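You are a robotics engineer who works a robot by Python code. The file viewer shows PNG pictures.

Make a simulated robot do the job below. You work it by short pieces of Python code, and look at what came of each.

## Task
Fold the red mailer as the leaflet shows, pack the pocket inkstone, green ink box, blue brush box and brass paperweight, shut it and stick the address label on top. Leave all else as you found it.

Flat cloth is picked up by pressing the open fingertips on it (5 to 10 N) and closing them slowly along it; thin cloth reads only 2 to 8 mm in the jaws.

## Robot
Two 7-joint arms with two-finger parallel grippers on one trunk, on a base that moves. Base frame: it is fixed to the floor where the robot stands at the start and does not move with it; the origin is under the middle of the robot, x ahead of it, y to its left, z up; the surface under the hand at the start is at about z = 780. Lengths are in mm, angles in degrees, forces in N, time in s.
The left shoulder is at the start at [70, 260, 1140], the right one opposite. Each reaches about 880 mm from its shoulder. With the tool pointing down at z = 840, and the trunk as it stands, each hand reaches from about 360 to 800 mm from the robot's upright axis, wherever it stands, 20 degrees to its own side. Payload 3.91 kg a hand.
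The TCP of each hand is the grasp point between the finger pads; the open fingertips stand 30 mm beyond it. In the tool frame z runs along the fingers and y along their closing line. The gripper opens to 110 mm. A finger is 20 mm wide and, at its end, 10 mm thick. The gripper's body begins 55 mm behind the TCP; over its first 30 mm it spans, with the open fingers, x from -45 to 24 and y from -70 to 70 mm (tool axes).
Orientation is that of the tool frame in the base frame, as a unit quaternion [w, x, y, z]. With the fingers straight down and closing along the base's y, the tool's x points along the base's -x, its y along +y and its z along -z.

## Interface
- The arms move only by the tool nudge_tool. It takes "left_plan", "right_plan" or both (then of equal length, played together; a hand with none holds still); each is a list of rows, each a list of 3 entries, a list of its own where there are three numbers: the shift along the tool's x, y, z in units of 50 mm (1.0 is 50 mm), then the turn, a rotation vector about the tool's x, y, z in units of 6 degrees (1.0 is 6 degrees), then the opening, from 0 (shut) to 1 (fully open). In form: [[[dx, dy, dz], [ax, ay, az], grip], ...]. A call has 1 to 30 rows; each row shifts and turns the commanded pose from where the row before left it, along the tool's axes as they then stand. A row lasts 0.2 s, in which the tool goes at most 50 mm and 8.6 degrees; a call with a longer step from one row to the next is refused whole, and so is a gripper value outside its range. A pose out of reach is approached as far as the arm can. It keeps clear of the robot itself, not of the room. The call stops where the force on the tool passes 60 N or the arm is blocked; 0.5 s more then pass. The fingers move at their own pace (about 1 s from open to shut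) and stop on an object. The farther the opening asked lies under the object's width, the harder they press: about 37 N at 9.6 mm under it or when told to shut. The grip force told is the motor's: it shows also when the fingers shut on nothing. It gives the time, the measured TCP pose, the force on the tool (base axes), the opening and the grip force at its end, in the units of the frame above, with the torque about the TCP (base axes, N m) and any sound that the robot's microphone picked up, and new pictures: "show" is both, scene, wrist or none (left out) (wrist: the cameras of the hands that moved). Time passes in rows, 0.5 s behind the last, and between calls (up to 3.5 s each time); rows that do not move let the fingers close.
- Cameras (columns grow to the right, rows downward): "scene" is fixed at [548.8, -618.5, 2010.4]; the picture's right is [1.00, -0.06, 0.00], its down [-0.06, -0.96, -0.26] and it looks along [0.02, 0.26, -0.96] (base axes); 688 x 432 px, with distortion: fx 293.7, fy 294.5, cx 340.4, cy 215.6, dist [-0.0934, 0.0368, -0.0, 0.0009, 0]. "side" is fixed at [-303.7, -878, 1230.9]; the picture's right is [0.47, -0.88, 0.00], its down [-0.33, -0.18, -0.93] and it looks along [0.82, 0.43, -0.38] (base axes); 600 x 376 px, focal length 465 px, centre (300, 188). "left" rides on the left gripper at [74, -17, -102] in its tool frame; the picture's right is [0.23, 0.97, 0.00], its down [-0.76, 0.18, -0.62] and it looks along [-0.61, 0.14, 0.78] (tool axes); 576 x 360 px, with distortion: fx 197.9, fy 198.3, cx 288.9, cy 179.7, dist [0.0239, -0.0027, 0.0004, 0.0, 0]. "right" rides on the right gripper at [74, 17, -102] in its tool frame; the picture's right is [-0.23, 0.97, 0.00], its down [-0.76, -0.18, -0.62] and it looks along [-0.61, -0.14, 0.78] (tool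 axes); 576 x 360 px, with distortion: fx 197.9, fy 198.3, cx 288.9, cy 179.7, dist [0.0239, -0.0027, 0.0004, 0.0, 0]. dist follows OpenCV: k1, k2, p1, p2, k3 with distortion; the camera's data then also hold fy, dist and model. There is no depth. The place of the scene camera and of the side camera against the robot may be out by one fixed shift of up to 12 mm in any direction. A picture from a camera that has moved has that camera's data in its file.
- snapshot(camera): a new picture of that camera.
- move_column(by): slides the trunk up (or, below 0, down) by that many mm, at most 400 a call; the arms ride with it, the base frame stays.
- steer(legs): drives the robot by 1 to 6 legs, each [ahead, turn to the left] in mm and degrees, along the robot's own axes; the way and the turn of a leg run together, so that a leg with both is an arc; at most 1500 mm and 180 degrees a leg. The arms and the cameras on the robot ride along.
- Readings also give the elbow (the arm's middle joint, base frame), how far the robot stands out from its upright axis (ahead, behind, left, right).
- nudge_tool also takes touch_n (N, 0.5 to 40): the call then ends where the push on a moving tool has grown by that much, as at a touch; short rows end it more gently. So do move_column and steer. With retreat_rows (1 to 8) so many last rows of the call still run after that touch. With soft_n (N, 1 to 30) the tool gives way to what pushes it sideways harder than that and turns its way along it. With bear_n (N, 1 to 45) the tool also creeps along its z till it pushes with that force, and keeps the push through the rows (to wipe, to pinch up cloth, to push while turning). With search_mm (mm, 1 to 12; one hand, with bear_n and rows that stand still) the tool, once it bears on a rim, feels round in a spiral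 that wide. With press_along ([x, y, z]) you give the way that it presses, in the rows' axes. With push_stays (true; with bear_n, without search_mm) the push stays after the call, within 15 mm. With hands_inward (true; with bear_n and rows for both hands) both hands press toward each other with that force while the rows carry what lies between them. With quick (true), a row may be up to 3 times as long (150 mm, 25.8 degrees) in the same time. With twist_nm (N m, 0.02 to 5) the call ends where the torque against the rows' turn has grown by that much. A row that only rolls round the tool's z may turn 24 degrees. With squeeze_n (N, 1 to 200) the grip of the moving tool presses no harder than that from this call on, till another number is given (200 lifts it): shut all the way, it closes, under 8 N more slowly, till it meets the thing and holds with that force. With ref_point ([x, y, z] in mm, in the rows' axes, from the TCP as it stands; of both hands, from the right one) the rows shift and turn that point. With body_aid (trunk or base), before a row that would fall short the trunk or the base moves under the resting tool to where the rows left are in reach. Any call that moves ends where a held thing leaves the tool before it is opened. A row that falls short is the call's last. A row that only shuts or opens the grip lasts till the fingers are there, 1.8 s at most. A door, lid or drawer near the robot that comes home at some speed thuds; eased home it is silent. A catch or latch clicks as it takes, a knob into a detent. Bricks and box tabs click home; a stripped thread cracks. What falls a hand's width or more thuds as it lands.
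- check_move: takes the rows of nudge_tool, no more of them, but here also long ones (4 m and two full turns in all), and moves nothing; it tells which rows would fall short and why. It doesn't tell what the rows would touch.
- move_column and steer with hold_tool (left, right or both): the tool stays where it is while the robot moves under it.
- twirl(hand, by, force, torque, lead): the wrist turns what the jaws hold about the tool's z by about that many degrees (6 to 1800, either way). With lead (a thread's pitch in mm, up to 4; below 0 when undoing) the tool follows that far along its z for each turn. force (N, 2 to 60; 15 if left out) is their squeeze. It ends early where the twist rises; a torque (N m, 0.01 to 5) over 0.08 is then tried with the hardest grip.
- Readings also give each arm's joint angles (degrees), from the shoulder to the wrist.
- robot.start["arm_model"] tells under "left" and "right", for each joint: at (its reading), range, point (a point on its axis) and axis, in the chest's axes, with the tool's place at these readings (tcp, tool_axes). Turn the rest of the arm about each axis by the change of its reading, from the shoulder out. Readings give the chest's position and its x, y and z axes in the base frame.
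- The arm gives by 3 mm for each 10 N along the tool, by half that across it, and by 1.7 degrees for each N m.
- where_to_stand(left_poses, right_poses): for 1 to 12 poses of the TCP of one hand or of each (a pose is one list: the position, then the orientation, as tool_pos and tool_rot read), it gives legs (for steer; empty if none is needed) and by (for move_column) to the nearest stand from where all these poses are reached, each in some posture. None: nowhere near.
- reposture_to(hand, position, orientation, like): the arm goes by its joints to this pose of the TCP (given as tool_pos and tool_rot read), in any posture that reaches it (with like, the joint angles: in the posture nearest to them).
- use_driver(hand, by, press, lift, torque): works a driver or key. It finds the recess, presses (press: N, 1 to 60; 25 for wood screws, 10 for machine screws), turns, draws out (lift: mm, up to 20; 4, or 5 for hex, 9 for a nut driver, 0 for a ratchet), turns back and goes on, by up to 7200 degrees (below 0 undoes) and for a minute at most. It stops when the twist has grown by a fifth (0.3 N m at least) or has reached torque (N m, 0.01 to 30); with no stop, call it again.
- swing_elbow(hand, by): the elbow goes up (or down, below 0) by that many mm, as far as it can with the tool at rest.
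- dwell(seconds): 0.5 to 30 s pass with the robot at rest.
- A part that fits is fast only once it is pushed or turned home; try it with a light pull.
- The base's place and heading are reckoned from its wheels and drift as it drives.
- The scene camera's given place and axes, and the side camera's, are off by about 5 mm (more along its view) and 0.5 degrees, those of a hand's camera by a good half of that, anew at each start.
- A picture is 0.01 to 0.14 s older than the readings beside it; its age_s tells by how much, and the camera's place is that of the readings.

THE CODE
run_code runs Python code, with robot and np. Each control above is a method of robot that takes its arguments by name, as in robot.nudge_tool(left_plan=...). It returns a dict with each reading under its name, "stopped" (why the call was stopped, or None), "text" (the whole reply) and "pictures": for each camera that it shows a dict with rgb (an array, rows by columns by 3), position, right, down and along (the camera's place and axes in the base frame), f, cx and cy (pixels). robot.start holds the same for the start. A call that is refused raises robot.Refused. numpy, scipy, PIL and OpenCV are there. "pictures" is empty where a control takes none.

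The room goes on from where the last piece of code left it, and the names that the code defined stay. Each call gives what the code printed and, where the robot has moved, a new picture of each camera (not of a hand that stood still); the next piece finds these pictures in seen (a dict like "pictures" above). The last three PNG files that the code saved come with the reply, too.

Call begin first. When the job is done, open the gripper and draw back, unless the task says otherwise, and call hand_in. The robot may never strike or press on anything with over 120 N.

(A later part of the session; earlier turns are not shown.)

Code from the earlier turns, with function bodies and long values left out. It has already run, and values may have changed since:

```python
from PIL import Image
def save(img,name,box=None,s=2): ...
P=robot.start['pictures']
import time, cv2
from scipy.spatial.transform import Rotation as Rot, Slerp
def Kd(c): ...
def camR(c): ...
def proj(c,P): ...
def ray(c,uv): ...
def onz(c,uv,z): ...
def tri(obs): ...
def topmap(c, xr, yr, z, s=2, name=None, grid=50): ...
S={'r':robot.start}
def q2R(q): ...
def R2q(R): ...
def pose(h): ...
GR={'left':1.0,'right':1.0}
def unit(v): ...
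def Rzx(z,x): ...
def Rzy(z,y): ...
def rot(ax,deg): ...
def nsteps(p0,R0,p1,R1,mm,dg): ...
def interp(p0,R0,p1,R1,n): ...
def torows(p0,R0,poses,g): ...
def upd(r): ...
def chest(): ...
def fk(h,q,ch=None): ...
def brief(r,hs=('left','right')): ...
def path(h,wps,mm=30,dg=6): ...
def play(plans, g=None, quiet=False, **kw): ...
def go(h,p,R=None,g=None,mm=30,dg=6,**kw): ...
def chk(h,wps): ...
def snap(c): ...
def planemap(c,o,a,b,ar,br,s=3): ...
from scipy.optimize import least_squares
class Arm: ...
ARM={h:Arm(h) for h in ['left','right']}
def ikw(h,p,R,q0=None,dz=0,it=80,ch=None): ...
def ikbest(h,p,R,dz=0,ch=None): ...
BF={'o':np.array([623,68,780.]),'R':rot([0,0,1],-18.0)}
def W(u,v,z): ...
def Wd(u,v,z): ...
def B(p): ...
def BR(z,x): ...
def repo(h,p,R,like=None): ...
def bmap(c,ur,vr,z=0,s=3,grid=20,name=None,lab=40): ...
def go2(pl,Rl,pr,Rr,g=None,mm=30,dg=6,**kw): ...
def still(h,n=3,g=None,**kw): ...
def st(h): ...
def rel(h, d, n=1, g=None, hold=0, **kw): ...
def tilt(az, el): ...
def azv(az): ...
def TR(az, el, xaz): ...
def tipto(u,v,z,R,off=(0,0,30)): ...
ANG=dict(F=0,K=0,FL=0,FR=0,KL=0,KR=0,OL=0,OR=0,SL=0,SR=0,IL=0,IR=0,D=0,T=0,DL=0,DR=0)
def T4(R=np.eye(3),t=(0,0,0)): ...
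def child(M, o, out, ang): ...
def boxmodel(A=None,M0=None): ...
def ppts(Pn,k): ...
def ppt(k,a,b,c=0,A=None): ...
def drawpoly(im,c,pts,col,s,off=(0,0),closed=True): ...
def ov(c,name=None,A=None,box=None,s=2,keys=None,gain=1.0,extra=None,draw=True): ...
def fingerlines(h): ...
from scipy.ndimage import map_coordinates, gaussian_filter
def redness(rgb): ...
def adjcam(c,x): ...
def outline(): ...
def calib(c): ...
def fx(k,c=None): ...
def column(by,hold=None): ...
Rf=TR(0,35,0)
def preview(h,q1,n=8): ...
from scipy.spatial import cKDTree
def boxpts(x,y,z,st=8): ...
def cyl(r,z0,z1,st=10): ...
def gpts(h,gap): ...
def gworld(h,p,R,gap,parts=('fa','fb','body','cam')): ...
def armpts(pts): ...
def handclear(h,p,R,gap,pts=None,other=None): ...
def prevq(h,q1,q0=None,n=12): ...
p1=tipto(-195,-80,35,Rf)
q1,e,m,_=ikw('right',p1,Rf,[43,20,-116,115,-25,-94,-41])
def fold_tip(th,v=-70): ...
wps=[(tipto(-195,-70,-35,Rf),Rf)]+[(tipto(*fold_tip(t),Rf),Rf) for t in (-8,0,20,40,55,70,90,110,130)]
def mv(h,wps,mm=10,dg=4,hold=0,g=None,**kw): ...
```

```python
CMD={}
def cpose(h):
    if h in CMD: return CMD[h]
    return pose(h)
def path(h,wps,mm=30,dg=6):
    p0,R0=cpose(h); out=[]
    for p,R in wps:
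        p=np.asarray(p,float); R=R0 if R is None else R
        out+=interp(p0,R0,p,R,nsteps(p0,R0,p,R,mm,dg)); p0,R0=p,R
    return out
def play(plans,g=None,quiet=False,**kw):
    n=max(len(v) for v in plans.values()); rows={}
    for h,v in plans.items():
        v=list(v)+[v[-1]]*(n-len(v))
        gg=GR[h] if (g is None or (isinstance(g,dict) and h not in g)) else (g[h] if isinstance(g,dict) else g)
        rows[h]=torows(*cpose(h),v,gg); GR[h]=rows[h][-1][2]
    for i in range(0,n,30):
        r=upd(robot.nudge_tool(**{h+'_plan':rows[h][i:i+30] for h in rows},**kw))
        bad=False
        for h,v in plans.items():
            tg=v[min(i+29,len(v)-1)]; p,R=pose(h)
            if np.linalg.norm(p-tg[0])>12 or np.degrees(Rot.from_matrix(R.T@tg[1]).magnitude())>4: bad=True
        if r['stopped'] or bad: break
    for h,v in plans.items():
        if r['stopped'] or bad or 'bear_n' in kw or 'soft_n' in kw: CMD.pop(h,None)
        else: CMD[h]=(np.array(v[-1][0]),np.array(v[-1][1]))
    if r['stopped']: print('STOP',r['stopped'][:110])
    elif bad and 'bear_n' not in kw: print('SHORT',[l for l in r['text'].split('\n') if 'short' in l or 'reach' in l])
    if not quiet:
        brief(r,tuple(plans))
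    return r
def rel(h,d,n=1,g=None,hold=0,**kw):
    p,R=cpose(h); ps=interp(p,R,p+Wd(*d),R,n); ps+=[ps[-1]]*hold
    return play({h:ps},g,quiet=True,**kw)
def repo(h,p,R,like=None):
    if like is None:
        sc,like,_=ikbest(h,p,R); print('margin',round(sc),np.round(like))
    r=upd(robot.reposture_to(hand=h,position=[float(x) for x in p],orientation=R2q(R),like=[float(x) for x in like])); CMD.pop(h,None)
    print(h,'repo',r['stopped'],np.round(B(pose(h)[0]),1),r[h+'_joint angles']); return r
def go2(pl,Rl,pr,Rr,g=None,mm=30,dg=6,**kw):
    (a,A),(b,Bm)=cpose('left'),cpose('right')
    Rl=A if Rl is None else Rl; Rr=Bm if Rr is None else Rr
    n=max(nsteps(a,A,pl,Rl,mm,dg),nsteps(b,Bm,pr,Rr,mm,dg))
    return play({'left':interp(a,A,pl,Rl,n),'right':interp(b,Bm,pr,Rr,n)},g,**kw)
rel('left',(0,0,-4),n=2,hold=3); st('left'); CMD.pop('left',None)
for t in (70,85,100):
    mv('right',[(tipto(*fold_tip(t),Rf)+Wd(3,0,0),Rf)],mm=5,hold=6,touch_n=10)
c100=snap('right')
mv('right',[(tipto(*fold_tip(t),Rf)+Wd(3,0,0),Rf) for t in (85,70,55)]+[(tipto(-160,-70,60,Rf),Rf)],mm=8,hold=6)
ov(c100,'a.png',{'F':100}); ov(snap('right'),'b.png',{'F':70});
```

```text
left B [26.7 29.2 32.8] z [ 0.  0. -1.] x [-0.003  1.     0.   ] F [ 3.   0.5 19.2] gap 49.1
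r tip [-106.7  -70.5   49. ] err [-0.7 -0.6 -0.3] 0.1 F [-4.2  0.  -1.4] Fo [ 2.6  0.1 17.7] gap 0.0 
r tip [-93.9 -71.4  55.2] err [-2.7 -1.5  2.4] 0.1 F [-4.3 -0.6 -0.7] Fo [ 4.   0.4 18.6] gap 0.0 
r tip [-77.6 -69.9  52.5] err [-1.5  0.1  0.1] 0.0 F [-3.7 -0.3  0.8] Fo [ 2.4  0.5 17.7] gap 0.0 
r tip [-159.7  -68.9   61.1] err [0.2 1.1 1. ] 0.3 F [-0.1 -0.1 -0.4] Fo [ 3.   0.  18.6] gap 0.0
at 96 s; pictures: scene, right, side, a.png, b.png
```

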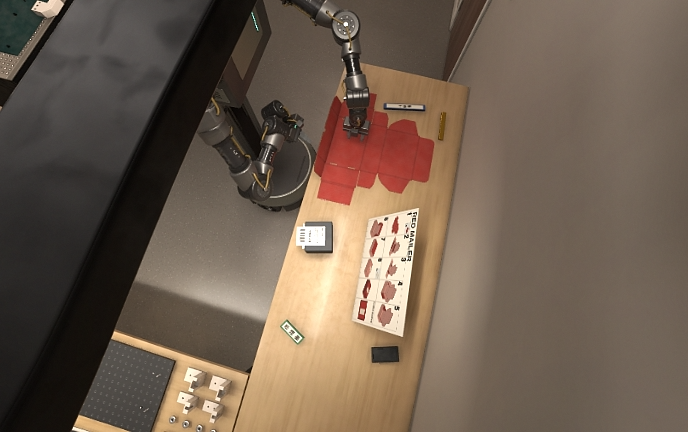

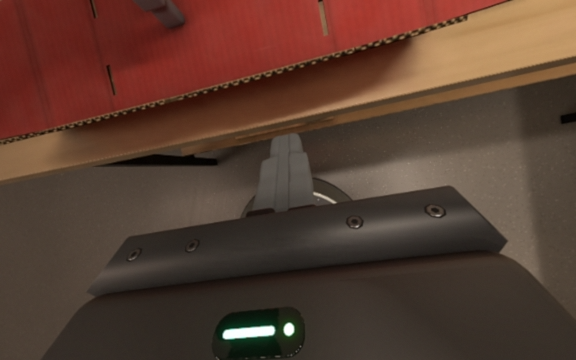

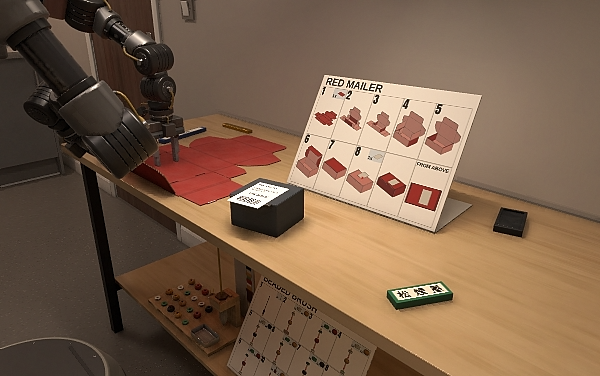

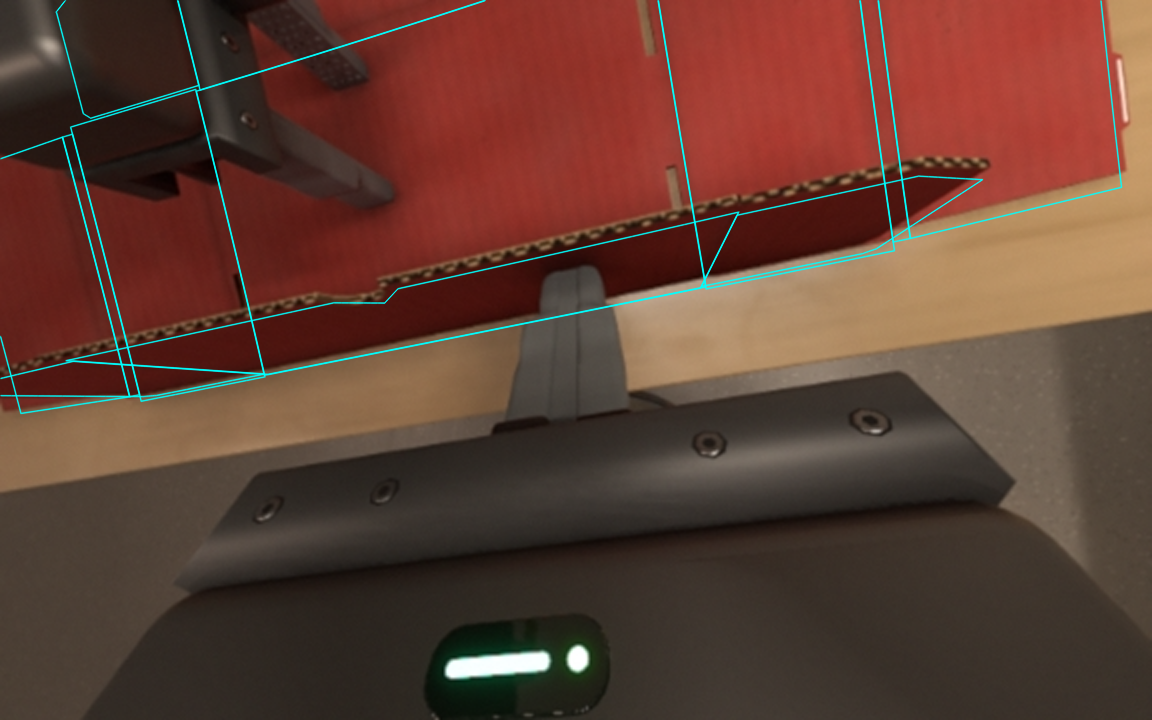

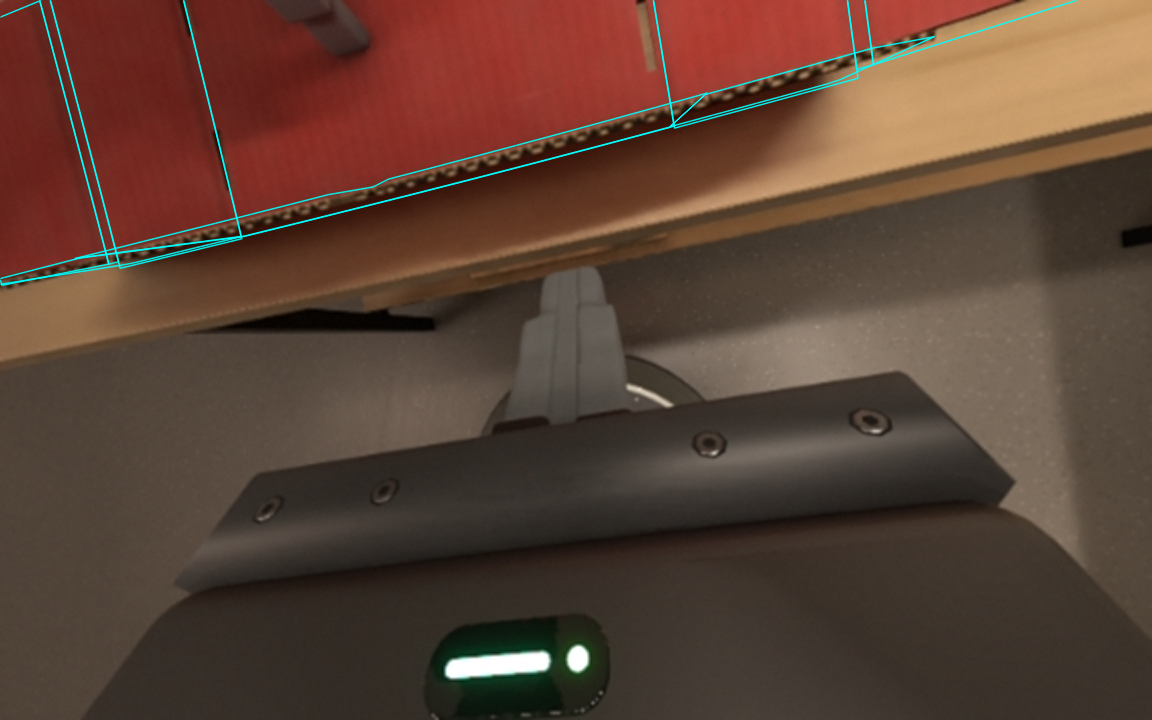

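```python
print(handclear('right',tipto(*fold_tip(130),Rf),Rf,0))
mv('right',[(tipto(*fold_tip(t),Rf)+Wd(3,0,0),Rf) for t in (60,70,85,100)],mm=8,hold=4,touch_n=12)
for t in (113,126):
    mv('right',[(tipto(*fold_tip(t),Rf)+Wd(3,0,0),Rf)],mm=5,hold=6,touch_n=10)
c100=snap('right')
mv('right',[(tipto(*fold_tip(t),Rf)+Wd(3,0,0),Rf) for t in (113,100,85,70)]+[(tipto(-125,-70,70,Rf),Rf)],mm=8,hold=6)
ov(c100,'a.png',{'F':128}); ov(snap('right'),'b.png',{'F':90});
```

```text
47.37566384421336
r tip [-77.2 -70.7  54.6] err [-1.1 -0.8  2.1] 0.2 F [-3.8  0.4  0. ] Fo [ 2.7  0.4 17.7] gap 0.0 
r tip [-64.7 -70.1  51.3] err [-1.3 -0.2  2.3] 0.2 F [-3.2  0.8  0.1] Fo [ 3.7  0.9 17.5] gap 0.0 
r tip [-53.7 -70.4  45.7] err [-1.9 -0.4  3. ] 0.3 F [-3.2  0.   1.6] Fo [ 3.9 -0.6 18.4] gap 0.0 
r tip [-125.   -69.6   71.2] err [-0.1  0.4  1.1] 0.3 F [ 0.1  0.4 -0.5] Fo [ 3.8  1.2 18.3] gap 0.0
at 108 s; pictures: scene, right, side, a.png, b.png
```

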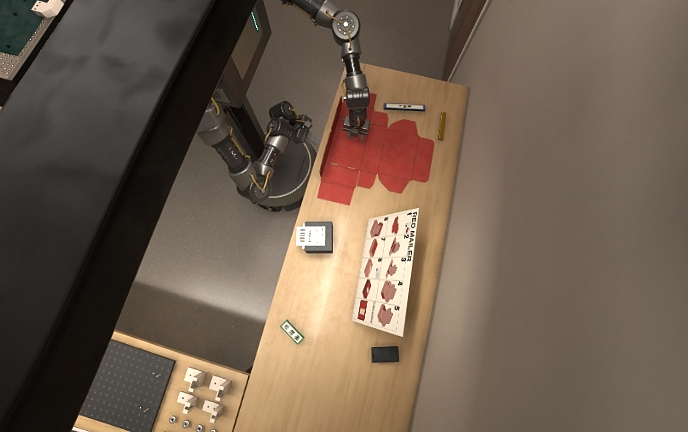

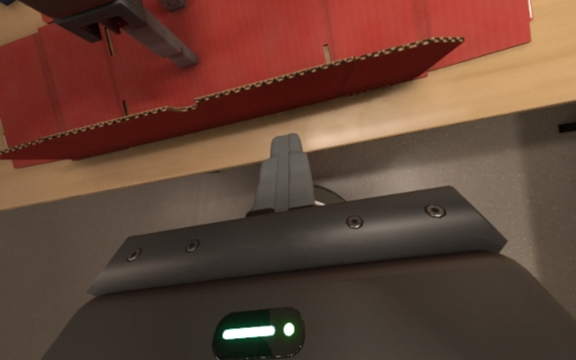

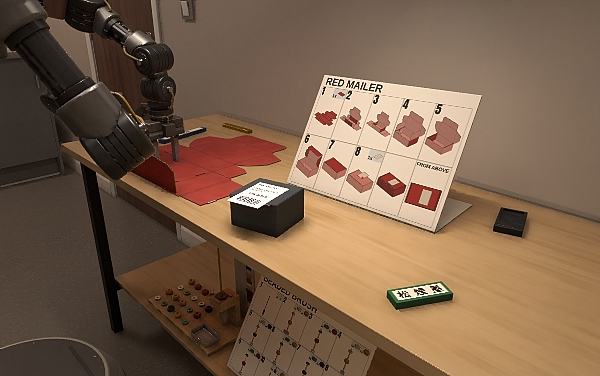

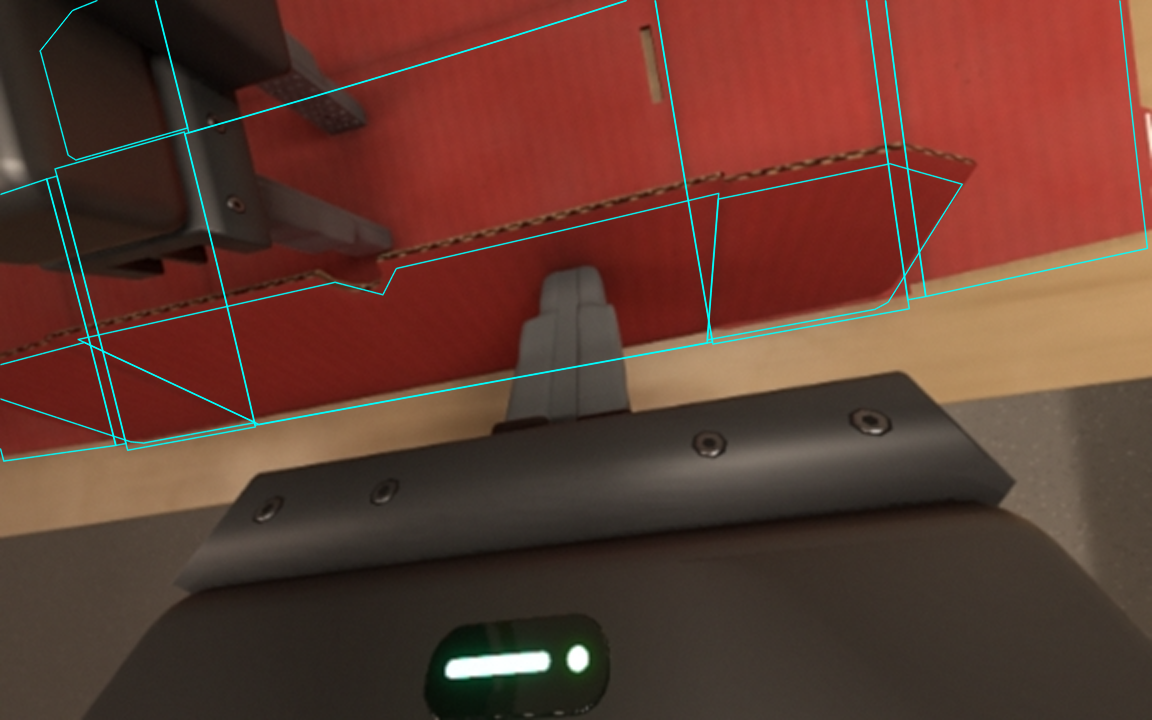

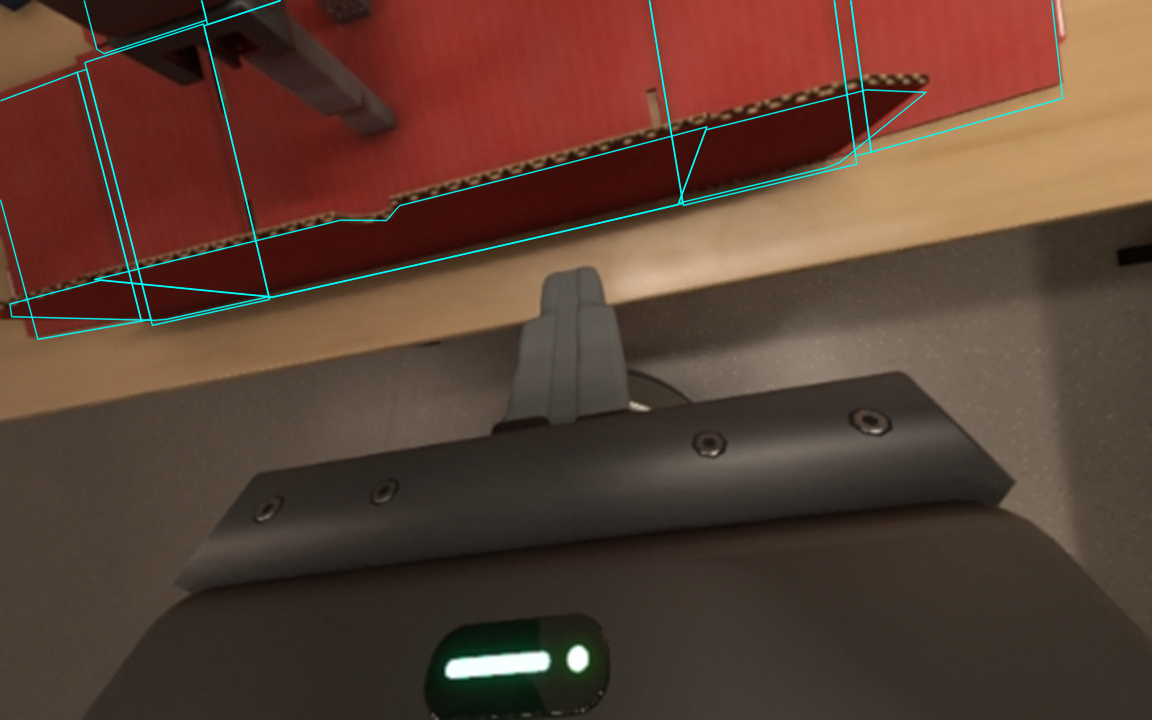

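```python
ANG['F']=90
SEL={'F':[1,4],'FL':[2,3,4],'FR':[2,3,4],'KL':[2,3],'KR':[2,3],'IL':[0,2,1],'IR':[0,2,1],'T':[0,3,6],'DL':[2,3,4,5],'DR':[2,3,4,5]}
def M0of(x): return T4(rot([0,0,1],x[2])@BF['R'] if x[2] else BF['R'],W(x[0],x[1],0.9))
def edgesamp(Pn,sel):
    X=[];Tn=[];Cn=[]
    for k,ii in sel.items():
        p=ppts(Pn,k); cen=p.mean(0); pl=np.array(Pn[k][1])
        for i in ii:
            a,b=p[i],p[(i+1)%len(p)]; n=max(2,int(np.linalg.norm(pl[i]-pl[(i+1)%len(p)])/12.01))
            for t in np.linspace(0.15,0.85,n): X.append(a+(b-a)*t);Tn.append(unit(b-a));Cn.append(cen)
    return np.array(X),np.array(Tn),np.array(Cn)
def fit(cams,sel,free=(),x0=(0,0,0),posefree=True,rgs=(6,4,2,2),apply=True):
    if not isinstance(sel,dict): sel={k:SEL[k] for k in sel}
    x=np.r_[x0,[ANG[k] for k in free]].astype(float); xi=x.copy()
    mk=lambda x: edgesamp(boxmodel(dict(zip(free,x[3:])),M0of(x)),sel)
    reds=[gaussian_filter(redness(c['rgb']),0.5) for c in cams]
    for rg in rgs:
        X,Tn,Cn=mk(x); obs=[]
        for c,red in zip(cams,reds):
            uv=proj(c,X); t=proj(c,X+Tn)-uv; t/=np.linalg.norm(t,axis=1,keepdims=True)+1e-9; n=np.c_[t[:,1],-t[:,0]]
            n*=np.sign(((uv-proj(c,Cn))*n).sum(1))[:,None]
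            ss=np.arange(-rg,rg+.01,0.1); Q=uv[:,None]+ss[None,:,None]*n[:,None]
            val=map_coordinates(red,[Q[...,1],Q[...,0]],order=3); g=-np.gradient(val,axis=1); j=g.argmax(1)
            ok=(g.max(1)>0.008)&(j>0)&(j<len(ss)-1)&(val.max(1)>0.35)&(uv[:,0]>3)&(uv[:,1]>3)&(uv[:,0]<red.shape[1]-3)&(uv[:,1]<red.shape[0]-3)
            obs.append((c,uv+ss[j][:,None]*n,n,ok))
        def f(x):
            X=mk(x)[0]
            return np.r_[np.concatenate([((proj(c,X)-tg)*n).sum(1)[ok]/0.4 for c,tg,n,ok in obs]),(x[:3]-xi[:3])/(30 if posefree else 0.01),(x[3:]-xi[3:])/30]
        o=least_squares(f,x,loss='cauchy'); x=o.x
    print('fit',np.round(x[:3],1),dict(zip(free,np.round(x[3:],1).tolist())),'n',[int(b[3].sum()) for b in obs],'of',len(X),'med',round(float(np.median(np.abs(o.fun[:-len(x)])))*0.4,2))
    if apply:
        M=M0of(x); BF['o']=M[:3,3]-[0,0,0.9]; BF['R']=M[:3,:3]; ANG.update(dict(zip(free,x[3:].tolist())))
    return x
TF={'o':BF['o'].copy(),'R':BF['R'].copy()}   # table frame: the blank's first place
def TB(p): return (np.asarray(p,float)-TF['o'])@TF['R']
def TW(u,v,z): return TF['o']+TF['R']@np.array([u,v,z],float)
mv('right',[(tipto(-125,-100,100,Rf),Rf),(tipto(-90,-170,110,TR(20,35,0)),TR(20,35,0))],mm=20)
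cs=fx('scene'); cd=fx('side')
fit([cs],['IL','IR','T','DL','DR','KL','KR'])
ov(cs,'a.png',box=(280,70,460,230),s=6); ov(cd,'b.png',box=(60,60,330,240),s=5);
print(TB(BF['o']))
```

```text
r tip [ -95.6 -163.   109.3] err [-5.8  7.7 -0.8] 1.5 F [-0.6  0.4 -0.7] Fo [ 3.  -0.1 17.7] gap 0.0 ['right hand out of reach, approached as far as the arm can: row 8 (row 8: joint 5, 7 at its end (1 is at the shoulder); short by 10.0 mm and 2.0 degrees)']
fit [ 2.2 -0.7  1. ] {} n [94] of 111 med 0.15
[ 2.15656261 -0.74284243  0.        ]
at 110 s; pictures: scene, right, side, a.png, b.png
```

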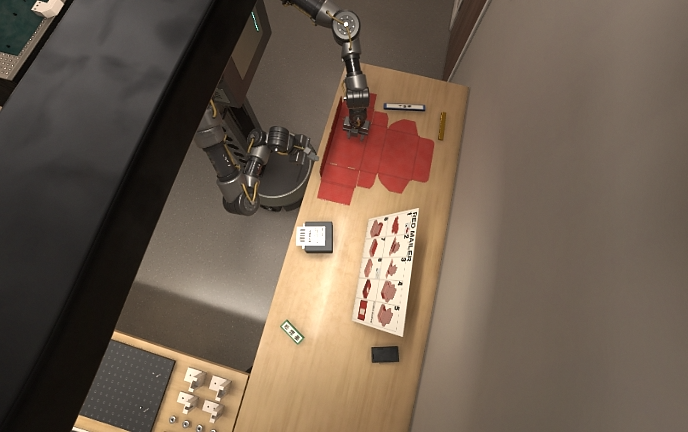

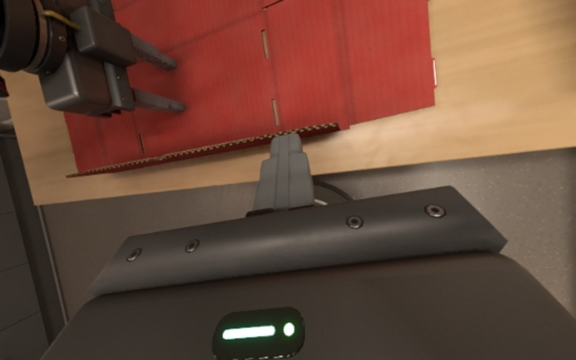

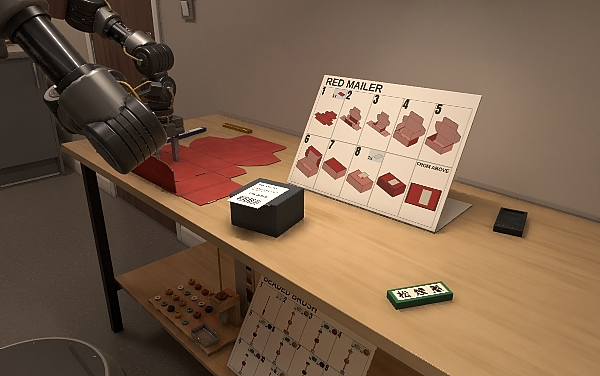

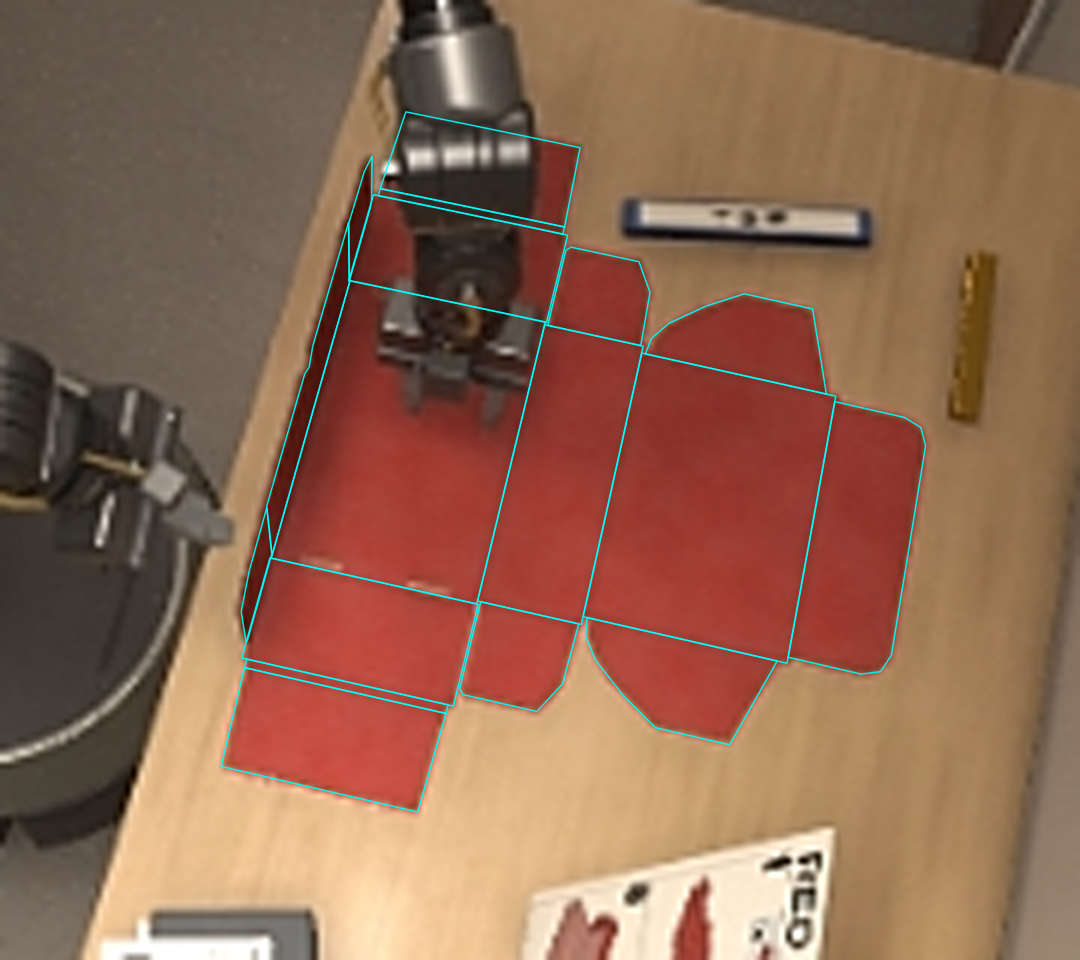

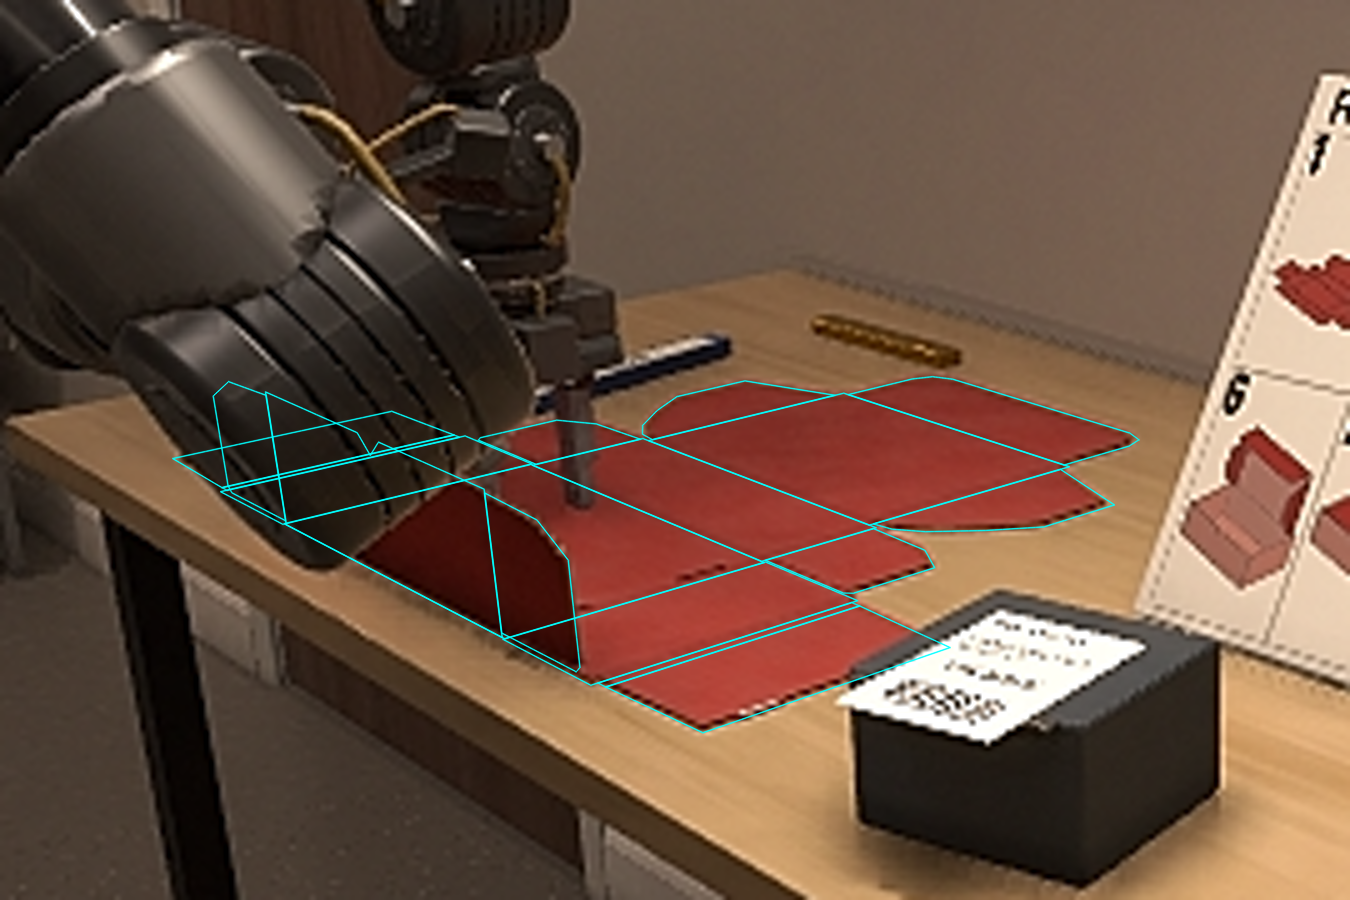

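```python
RoL=BR([0,0,-1],[0,1,0]); RoR=BR([0,0,-1],[0,-1,0])
print(S['r']['right_joint angles'])
p1=W(-20,-240,190)
q1,e,m,_=ikw('right',p1,RoR,[100,30,-120,100,-60,0,70]); print(np.round(q1),round(e,1),m)
o=prevq('right',q1); print(np.round(o))
```

```text
[25.3, 38.7, -88.3, 138.1, 83.8, -82.9, -173.0]
[  99.   36. -122.  111.  -62.   -2.   71.] 0.0 21.544972968590002
clear -22 zmin 102 u -283 42 v -332 31
[[ 164.  102. -283.  -89. -247. -111.]
 [ 123.  133. -267.  -45. -228.  -85.]
 [  83.  163. -252.  -13. -213.  -58.]
 [  39.  188. -238.    6. -202.  -31.]
 [   3.  194. -226.   13. -194.   -9.]
 [ -18.  191. -213.   10. -191.   16.]
 [ -22.  184. -198.    2. -193.   31.]
 [  -6.  175. -179.    9. -200.   30.]
 [  10.  155. -157.   17. -212.    9.]
 [  35.  134. -133.   21. -229.  -30.]
 [  70.  126. -109.   26. -249.  -82.]
 [ 125.  133.  -96.   39. -296. -136.]
 [ 178.  160.  -82.   42. -332. -195.]]
at 110 s; pictures: none, as the robot has not moved
```

```python
from matplotlib.path import Path as MPath
```

```text
Traceback (most recent call last):
  File "code29", line 2, in <module>
    from matplotlib.path import Path as MPath
ModuleNotFoundError: No module named 'matplotlib'
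at 110 s; pictures: none, as the robot has not moved
```

```python
def polypts(pl,st=8):
    pl=np.array(pl,np.float32); lo,hi=pl.min(0),pl.max(0)
    G=[(a,b) for a in np.arange(lo[0],hi[0],st) for b in np.arange(lo[1],hi[1],st) if cv2.pointPolygonTest(pl,(float(a),float(b)),False)>0]
    for i in range(len(pl)):
        a,b=pl[i],pl[(i+1)%len(pl)]; G+=list(np.linspace(a,b,max(2,int(np.linalg.norm(b-a)/st*2))))
    return np.array(G,float)
_PP={k:polypts(v[1],6) for k,v in boxmodel().items()}
def boxcloud(A=None,skip=(),only=None):
    Pn=boxmodel(A); return np.vstack([_PP[k]@Pn[k][0][:3,:2].T+Pn[k][0][:3,3] for k in Pn if k not in skip and (only is None or k in only)])
cs0=fx('scene',P['scene']); cd0=fx('side',P['side'])
LEAF=[tri([(cs0,np.array(a)),(cd0,np.array(b))])[0] for a,b in [((419,208),(324,75)),((403,336.5),(482,95)),((352.5,320.5),(435,232)),((368.5,219),(287,181))]]
print('leaflet',np.round(TB(np.array(LEAF))))
blk=onz(cs0,[(332,222),(332.5,252.5),(305.5,252.5),(305.5,222)],780+68); print('block',np.round(TB(blk)))
def quadpts(a,b,c,d,n=25):
    s,t=np.meshgrid(np.linspace(0,1,n),np.linspace(0,1,n)); s=s.reshape(-1,1);t=t.reshape(-1,1)
    return (a*(1-s)+b*s)*(1-t)+(d*(1-s)+c*s)*t
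STAT=[quadpts(*LEAF,40)]+[quadpts(*(blk-[0,0,dz]),14) for dz in (-4,15,35,55)]
def obst(h,A=None,skip=()):
    o='left' if h=='right' else 'right'
    pts=np.vstack(STAT+[boxcloud(A,skip),gworld(o,*pose(o),S['r'][o+'_finger_gap'])])
    return cKDTree(pts),armpts(fk(o,S['r'][o+'_joint angles'])[2])
def qclear(h,q,OB,gap,ch):
    p,R,pts,_=ARM[h].f(q); cp,cR=ch
    G=np.vstack(list(gpts(h,gap).values()))[::3]@R.T+p; c,rr=armpts(pts)
    # own trunk, in chest axes
    def dbox(X,lo,hi): return np.linalg.norm(np.maximum(np.maximum(lo-X,X-hi),0),axis=1)
    dt=min(dbox(G,np.array([-200,-200,-1200]),np.array([120,200,200])).min(),(dbox(c,np.array([-200,-170,-1200]),np.array([120,170,200]))-rr).min()+20)
    G=G@cR.T+cp; c=c@cR.T+cp; tree,(oc,orr)=OB
    d=min(tree.query(G,distance_upper_bound=150)[0].min(),(tree.query(c)[0]-rr).min(),(np.linalg.norm(G[::3,None]-oc[None],axis=2)-orr).min(),(np.linalg.norm(c[:,None]-oc[None],axis=2)-rr[:,None]-orr[None]).min())
    Gt=TB(G); ct=TB(c); lo,hi=np.array([-124,-2000,-40]),np.array([600,430,15])
    return min(d,dt,dbox(Gt,lo,hi).min(),(dbox(ct,lo,hi)-rr).min(),480-Gt[:,0].max())
def segclear(h,a,b,OB,gap,ch,need):
    n=max(2,int(np.abs(b-a).max()/4)); m=1e9
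    for t in sorted(np.linspace(0,1,n+1)[1:],key=lambda t:abs(t-.5)):
        m=min(m,qclear(h,a+(b-a)*t,OB,gap,ch))
        if m<need: break
    return m
def planq(h,q1,need=30,tries=400,seed=0):
    OB=obst(h); ch=chest(); gap=S['r'][h+'_finger_gap']; q0=np.array(S['r'][h+'_joint angles'],float); q1=np.array(q1,float)
    c0,c1=qclear(h,q0,OB,gap,ch),qclear(h,q1,OB,gap,ch); need=min(need,c0-2,c1-2)
    m=segclear(h,q0,q1,OB,gap,ch,need)
    if m>=need: print('direct; clear',round(c0),round(m),round(c1)); return [q1]
    rs=np.random.RandomState(seed); lo,hi=ARM[h].rng.T; best=None; t0=time.time()
    for k in range(tries):
        t=rs.uniform(0.25,0.75); qm=np.clip(q0+(q1-q0)*t+rs.randn(7)*np.array([20,20,20,15,20,20,20])*rs.uniform(0.3,1.3),lo+6,hi-6)
        p0,p1,pm=[ARM[h].f(q)[0] for q in (q0,q1,qm)]
        cost=np.linalg.norm(pm-p0)+np.linalg.norm(pm-p1)+np.linalg.norm(qm-q0)+np.linalg.norm(qm-q1)
        if best and cost>best[0]: continue
        if qclear(h,qm,OB,gap,ch)<need: continue
        a=segclear(h,q0,qm,OB,gap,ch,need)
        if a<need: continue
        b=segclear(h,qm,q1,OB,gap,ch,need)
        if b>=need: best=(cost,qm,min(a,b))
        if time.time()-t0>25: break
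    if best is None: print('no path',c0,c1); return None
    print('via',np.round(best[1]),'clear',round(c0),round(best[2]),round(c1)); return [best[1],q1]
def runq(h,qs,final=None,split=40):
    q0=np.array(S['r'][h+'_joint angles'],float)
    for j,q1 in enumerate(qs):
        n=max(1,int(np.ceil(np.abs((q1-q0)[:6]).max()/split)))
        for i in range(1,n+1):
            q=q0+(q1-q0)*i/n; p,R,_,_=fk(h,q)
            if final is not None and j==len(qs)-1 and i==n: p,R=final
            r=repo(h,p,R,q)
            if r['stopped']: return r
        q0=q1
    return r
def goq(h,p,R,like=None,need=30,run=True):
    if like is None: m,q1,_=ikbest(h,p,R); e=0 if m>=0 else -m
    else: q1,e,m,_=ikw(h,p,R,like)
    print('goal q',np.round(q1),'err',round(e,1),'margin',round(m))
    if e>2: raise Exception('no ik')
    qs=planq(h,q1,need)
    if qs is None: raise Exception('no path')
    if run: return runq(h,qs,(p,R))
    return qs
t0=time.time(); qs=goq('right',p1,RoR,[100,30,-120,100,-60,0,70],need=50,run=False); print(time.time()-t0)
```

```text
leaflet [[ 326. -322.  262.]
 [ 357. -742.  265.]
 [ 209. -753.    4.]
 [ 176. -336.    8.]]
block [[  35. -404.   68.]
 [  69. -523.   68.]
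 [ -35. -550.   68.]
 [ -69. -431.   68.]]
goal q [  99.   36. -122.  111.  -62.   -2.   71.] err 0.0 margin 22
via [  57.   58. -109.  127.   14.  -40.  -51.] clear 37 35 114
4.167330265045166
at 110 s; pictures: none, as the robot has not moved
```

```python
runq('right',qs,(p1,RoR))
rel('left',(0,0,3),n=2,hold=3); st('left')
rel('left',(-20,0,0),n=5,hold=0); st('left')
rel('left',(-20,0,0),n=5,hold=3); st('left')
cs=fx('scene'); fit([cs],['IL','IR','T','DL','DR','KL','KR'],x0=(-38,0,0)); print(TB(BF['o'])); st('left')
ov(cs,'a.png',box=(280,70,460,230),s=6);
```

```text
right repo None [ -38.1 -157.   181.4] [41.4, 48.1, -99.0, 132.4, 49.1, -61.6, -112.2]
right repo None [ -45.9 -170.   155.5] [55.8, 58.0, -107.1, 127.1, 12.6, -40.5, -51.2]
right repo None [ -45.6 -135.1  138.7] [75.0, 48.0, -110.7, 118.8, -27.2, -21.2, 9.0]
right repo None [ -18.7 -239.9  190.7] [97.1, 36.8, -119.0, 110.2, -64.8, -2.9, 70.4]
left B [24.9 29.5 32.8] z [ 0.  0. -1.] x [0.014 1.    0.   ] F [ 3.4  0.  13.6] gap 49.3
left B [ 7.8 29.8 32.9] z [ 0.  0. -1.] x [0.014 1.    0.   ] F [ 5.9  1.7 15. ] gap 48.9
left B [-12.9  31.2  32.5] z [ 0.001  0.002 -1.   ] x [0.014 1.    0.002] F [ 7.1  1.9 16.2] gap 48.6
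fit [-12.7  -0.4   0.4] {} n [96] of 111 med 0.11
[-10.5337499  -1.3712302   0.       ]
left B [ 0.  31.6 32.5] z [ 0.001  0.002 -1.   ] x [0.021 1.    0.002] F [ 7.1  1.8 16.2] gap 48.6
at 121 s; pictures: scene, right, left, side, a.png
```

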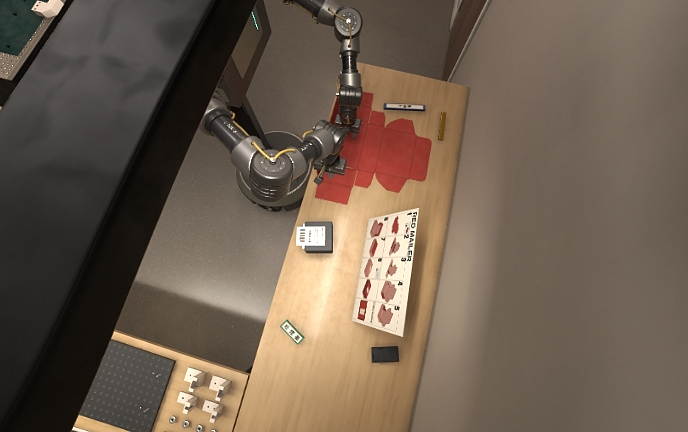

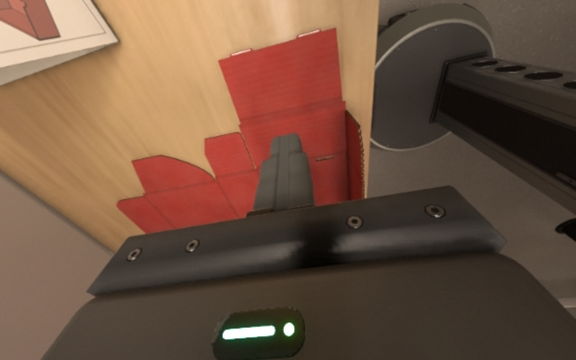

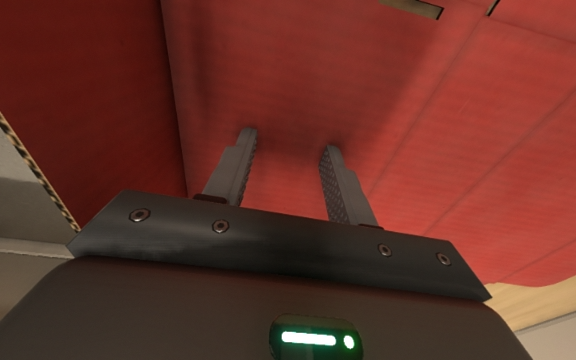

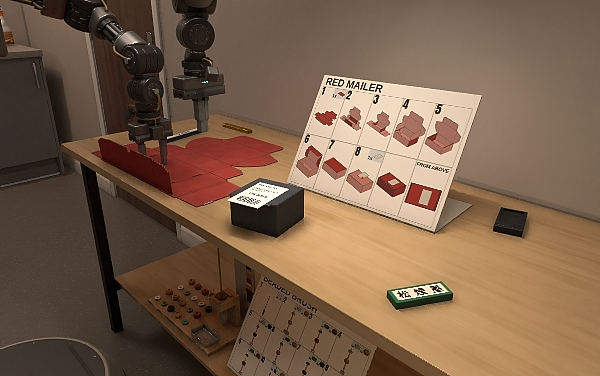

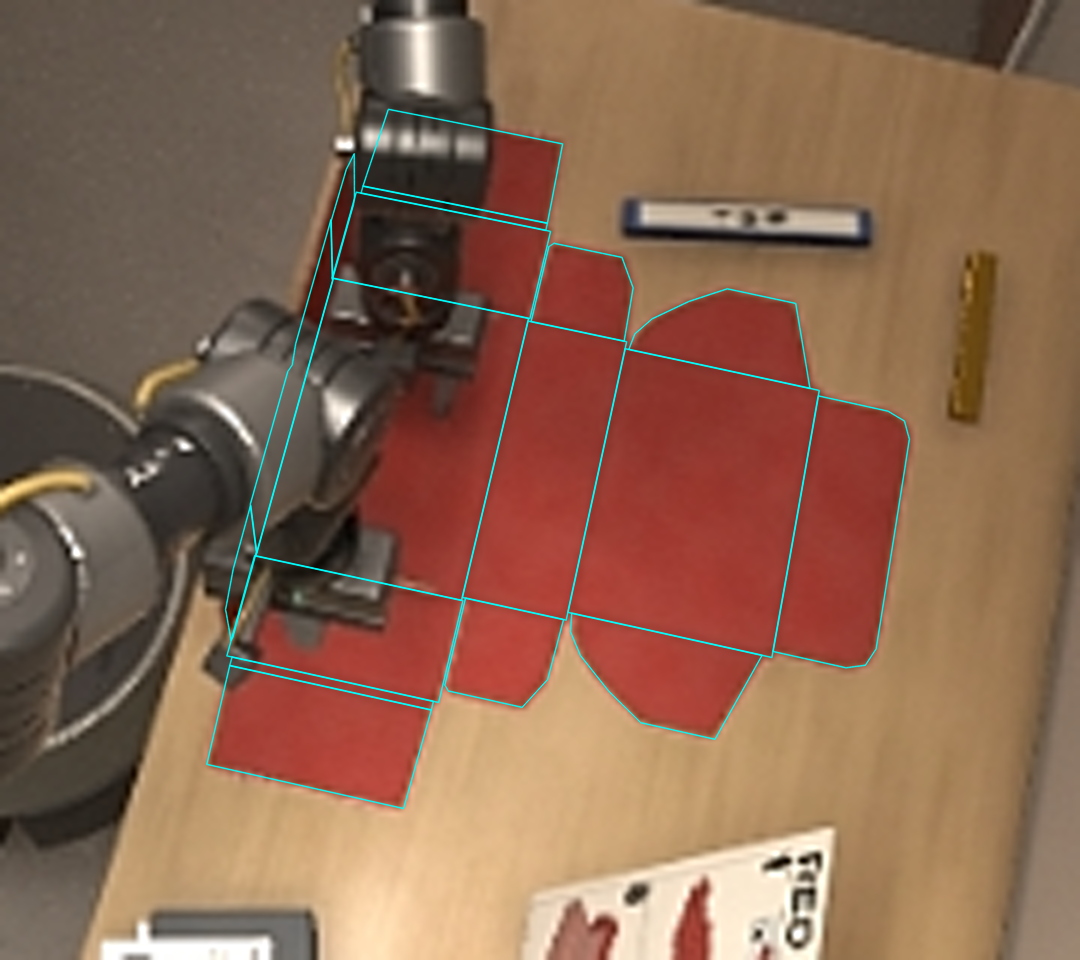

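```python
CMD.pop('left',None)
rel('left',(0,0,10),n=2,hold=2); st('left'); CMD.pop('left',None)
mv('left',[(W(-20,0,35),RoL),(W(-38,0,35),RoL)],mm=10,hold=2)
mv('left',[(W(-80,0,35),RoL)],mm=4,hold=2,touch_n=8)
mv('left',[(W(-55,0,40),RoL)],mm=10,hold=2)
cs=fx('scene'); fit([cs],['IL','IR','T','DL','DR','KL','KR'],x0=(-40,0,0)); print(TB(BF['o'])); st('left')
ov(cs,'a.png',box=(280,70,460,230),s=6);
```

```text
left B [-4.8 31.4 36.4] z [ 0.  0. -1.] x [0.027 1.    0.   ] F [-0.6  0.1  0.1] gap 49.6
l tip [-38.3   0.2   4.8] err [-0.3  0.2 -0.2] 0.0 F [ 1.  -0.   0.3] Fo [ 0.2 -0.4 -0.3] gap 49.6 
l tip [-79.3  -0.    6.2] err [ 0.8 -0.1  1.2] 0.1 F [ 1.  -0.5  0.9] Fo [-0.1 -0.4  0.2] gap 49.5 
l tip [-52.9  -0.2  12.3] err [ 2.2 -0.2  2.3] 0.1 F [ 0.   0.  -0.5] Fo [-0.4  0.2  0. ] gap 49.6 
fit [-36.2   0.4   0. ] {} n [100] of 111 med 0.15
[-46.71972806  -1.80900617   0.        ]
left B [-16.6  -0.6  42.3] z [-0.002  0.001 -1.   ] x [0.007 1.    0.001] F [ 0.   0.  -0.5] gap 49.6
at 128 s; pictures: scene, left, side, a.png
```

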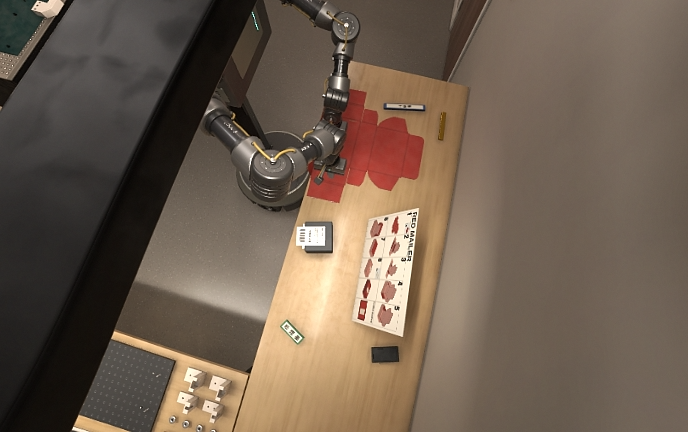

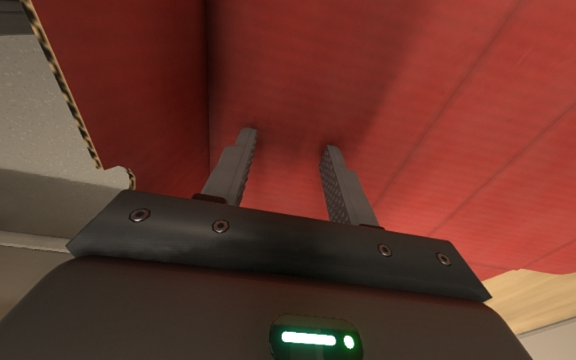

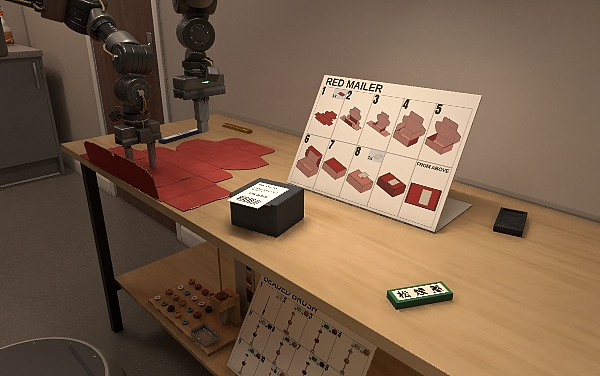

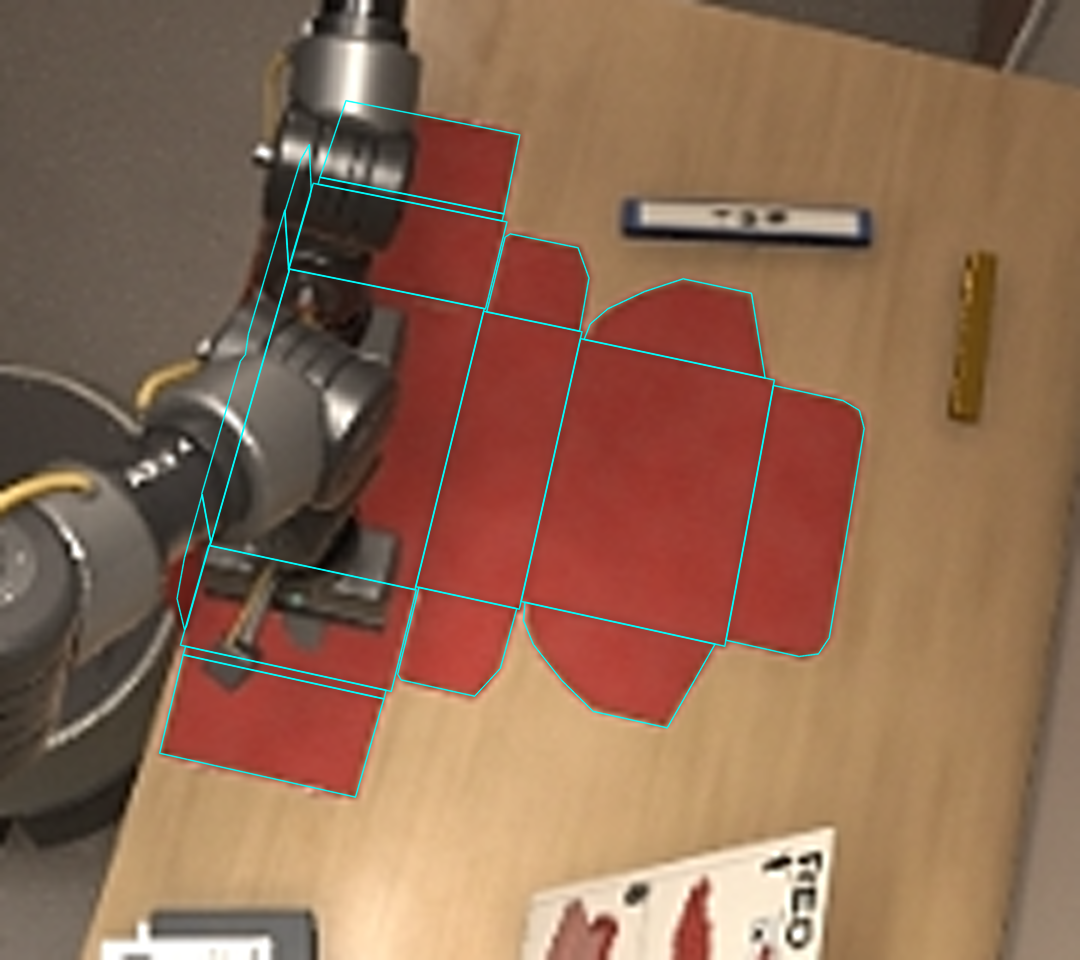

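```python
cd=fx('side'); cl=snap('left')
fit([cd],{'F':[1,4],'FL':[3,4],'FR':[0]},free=('F',),posefree=False)
upd(robot.dwell(seconds=30))
cd=fx('side')
fit([cd],{'F':[1,4],'FL':[3,4],'FR':[0]},free=('F',),posefree=False)
cl2=snap('left')
ov(cd,'a.png',box=(60,80,300,240),s=5); Image.fromarray(np.hstack([ov(cl,box=(0,0,260,300),s=3),ov(cl2,box=(0,0,260,300),s=3)])).save('b.png')
```

```text
fit [ 0. -0. -0.] {'F': 82.6} n [29] of 29 med 0.11
fit [ 0. -0. -0.] {'F': 82.5} n [29] of 29 med 0.1
at 158 s; pictures: scene, side, a.png, b.png
```

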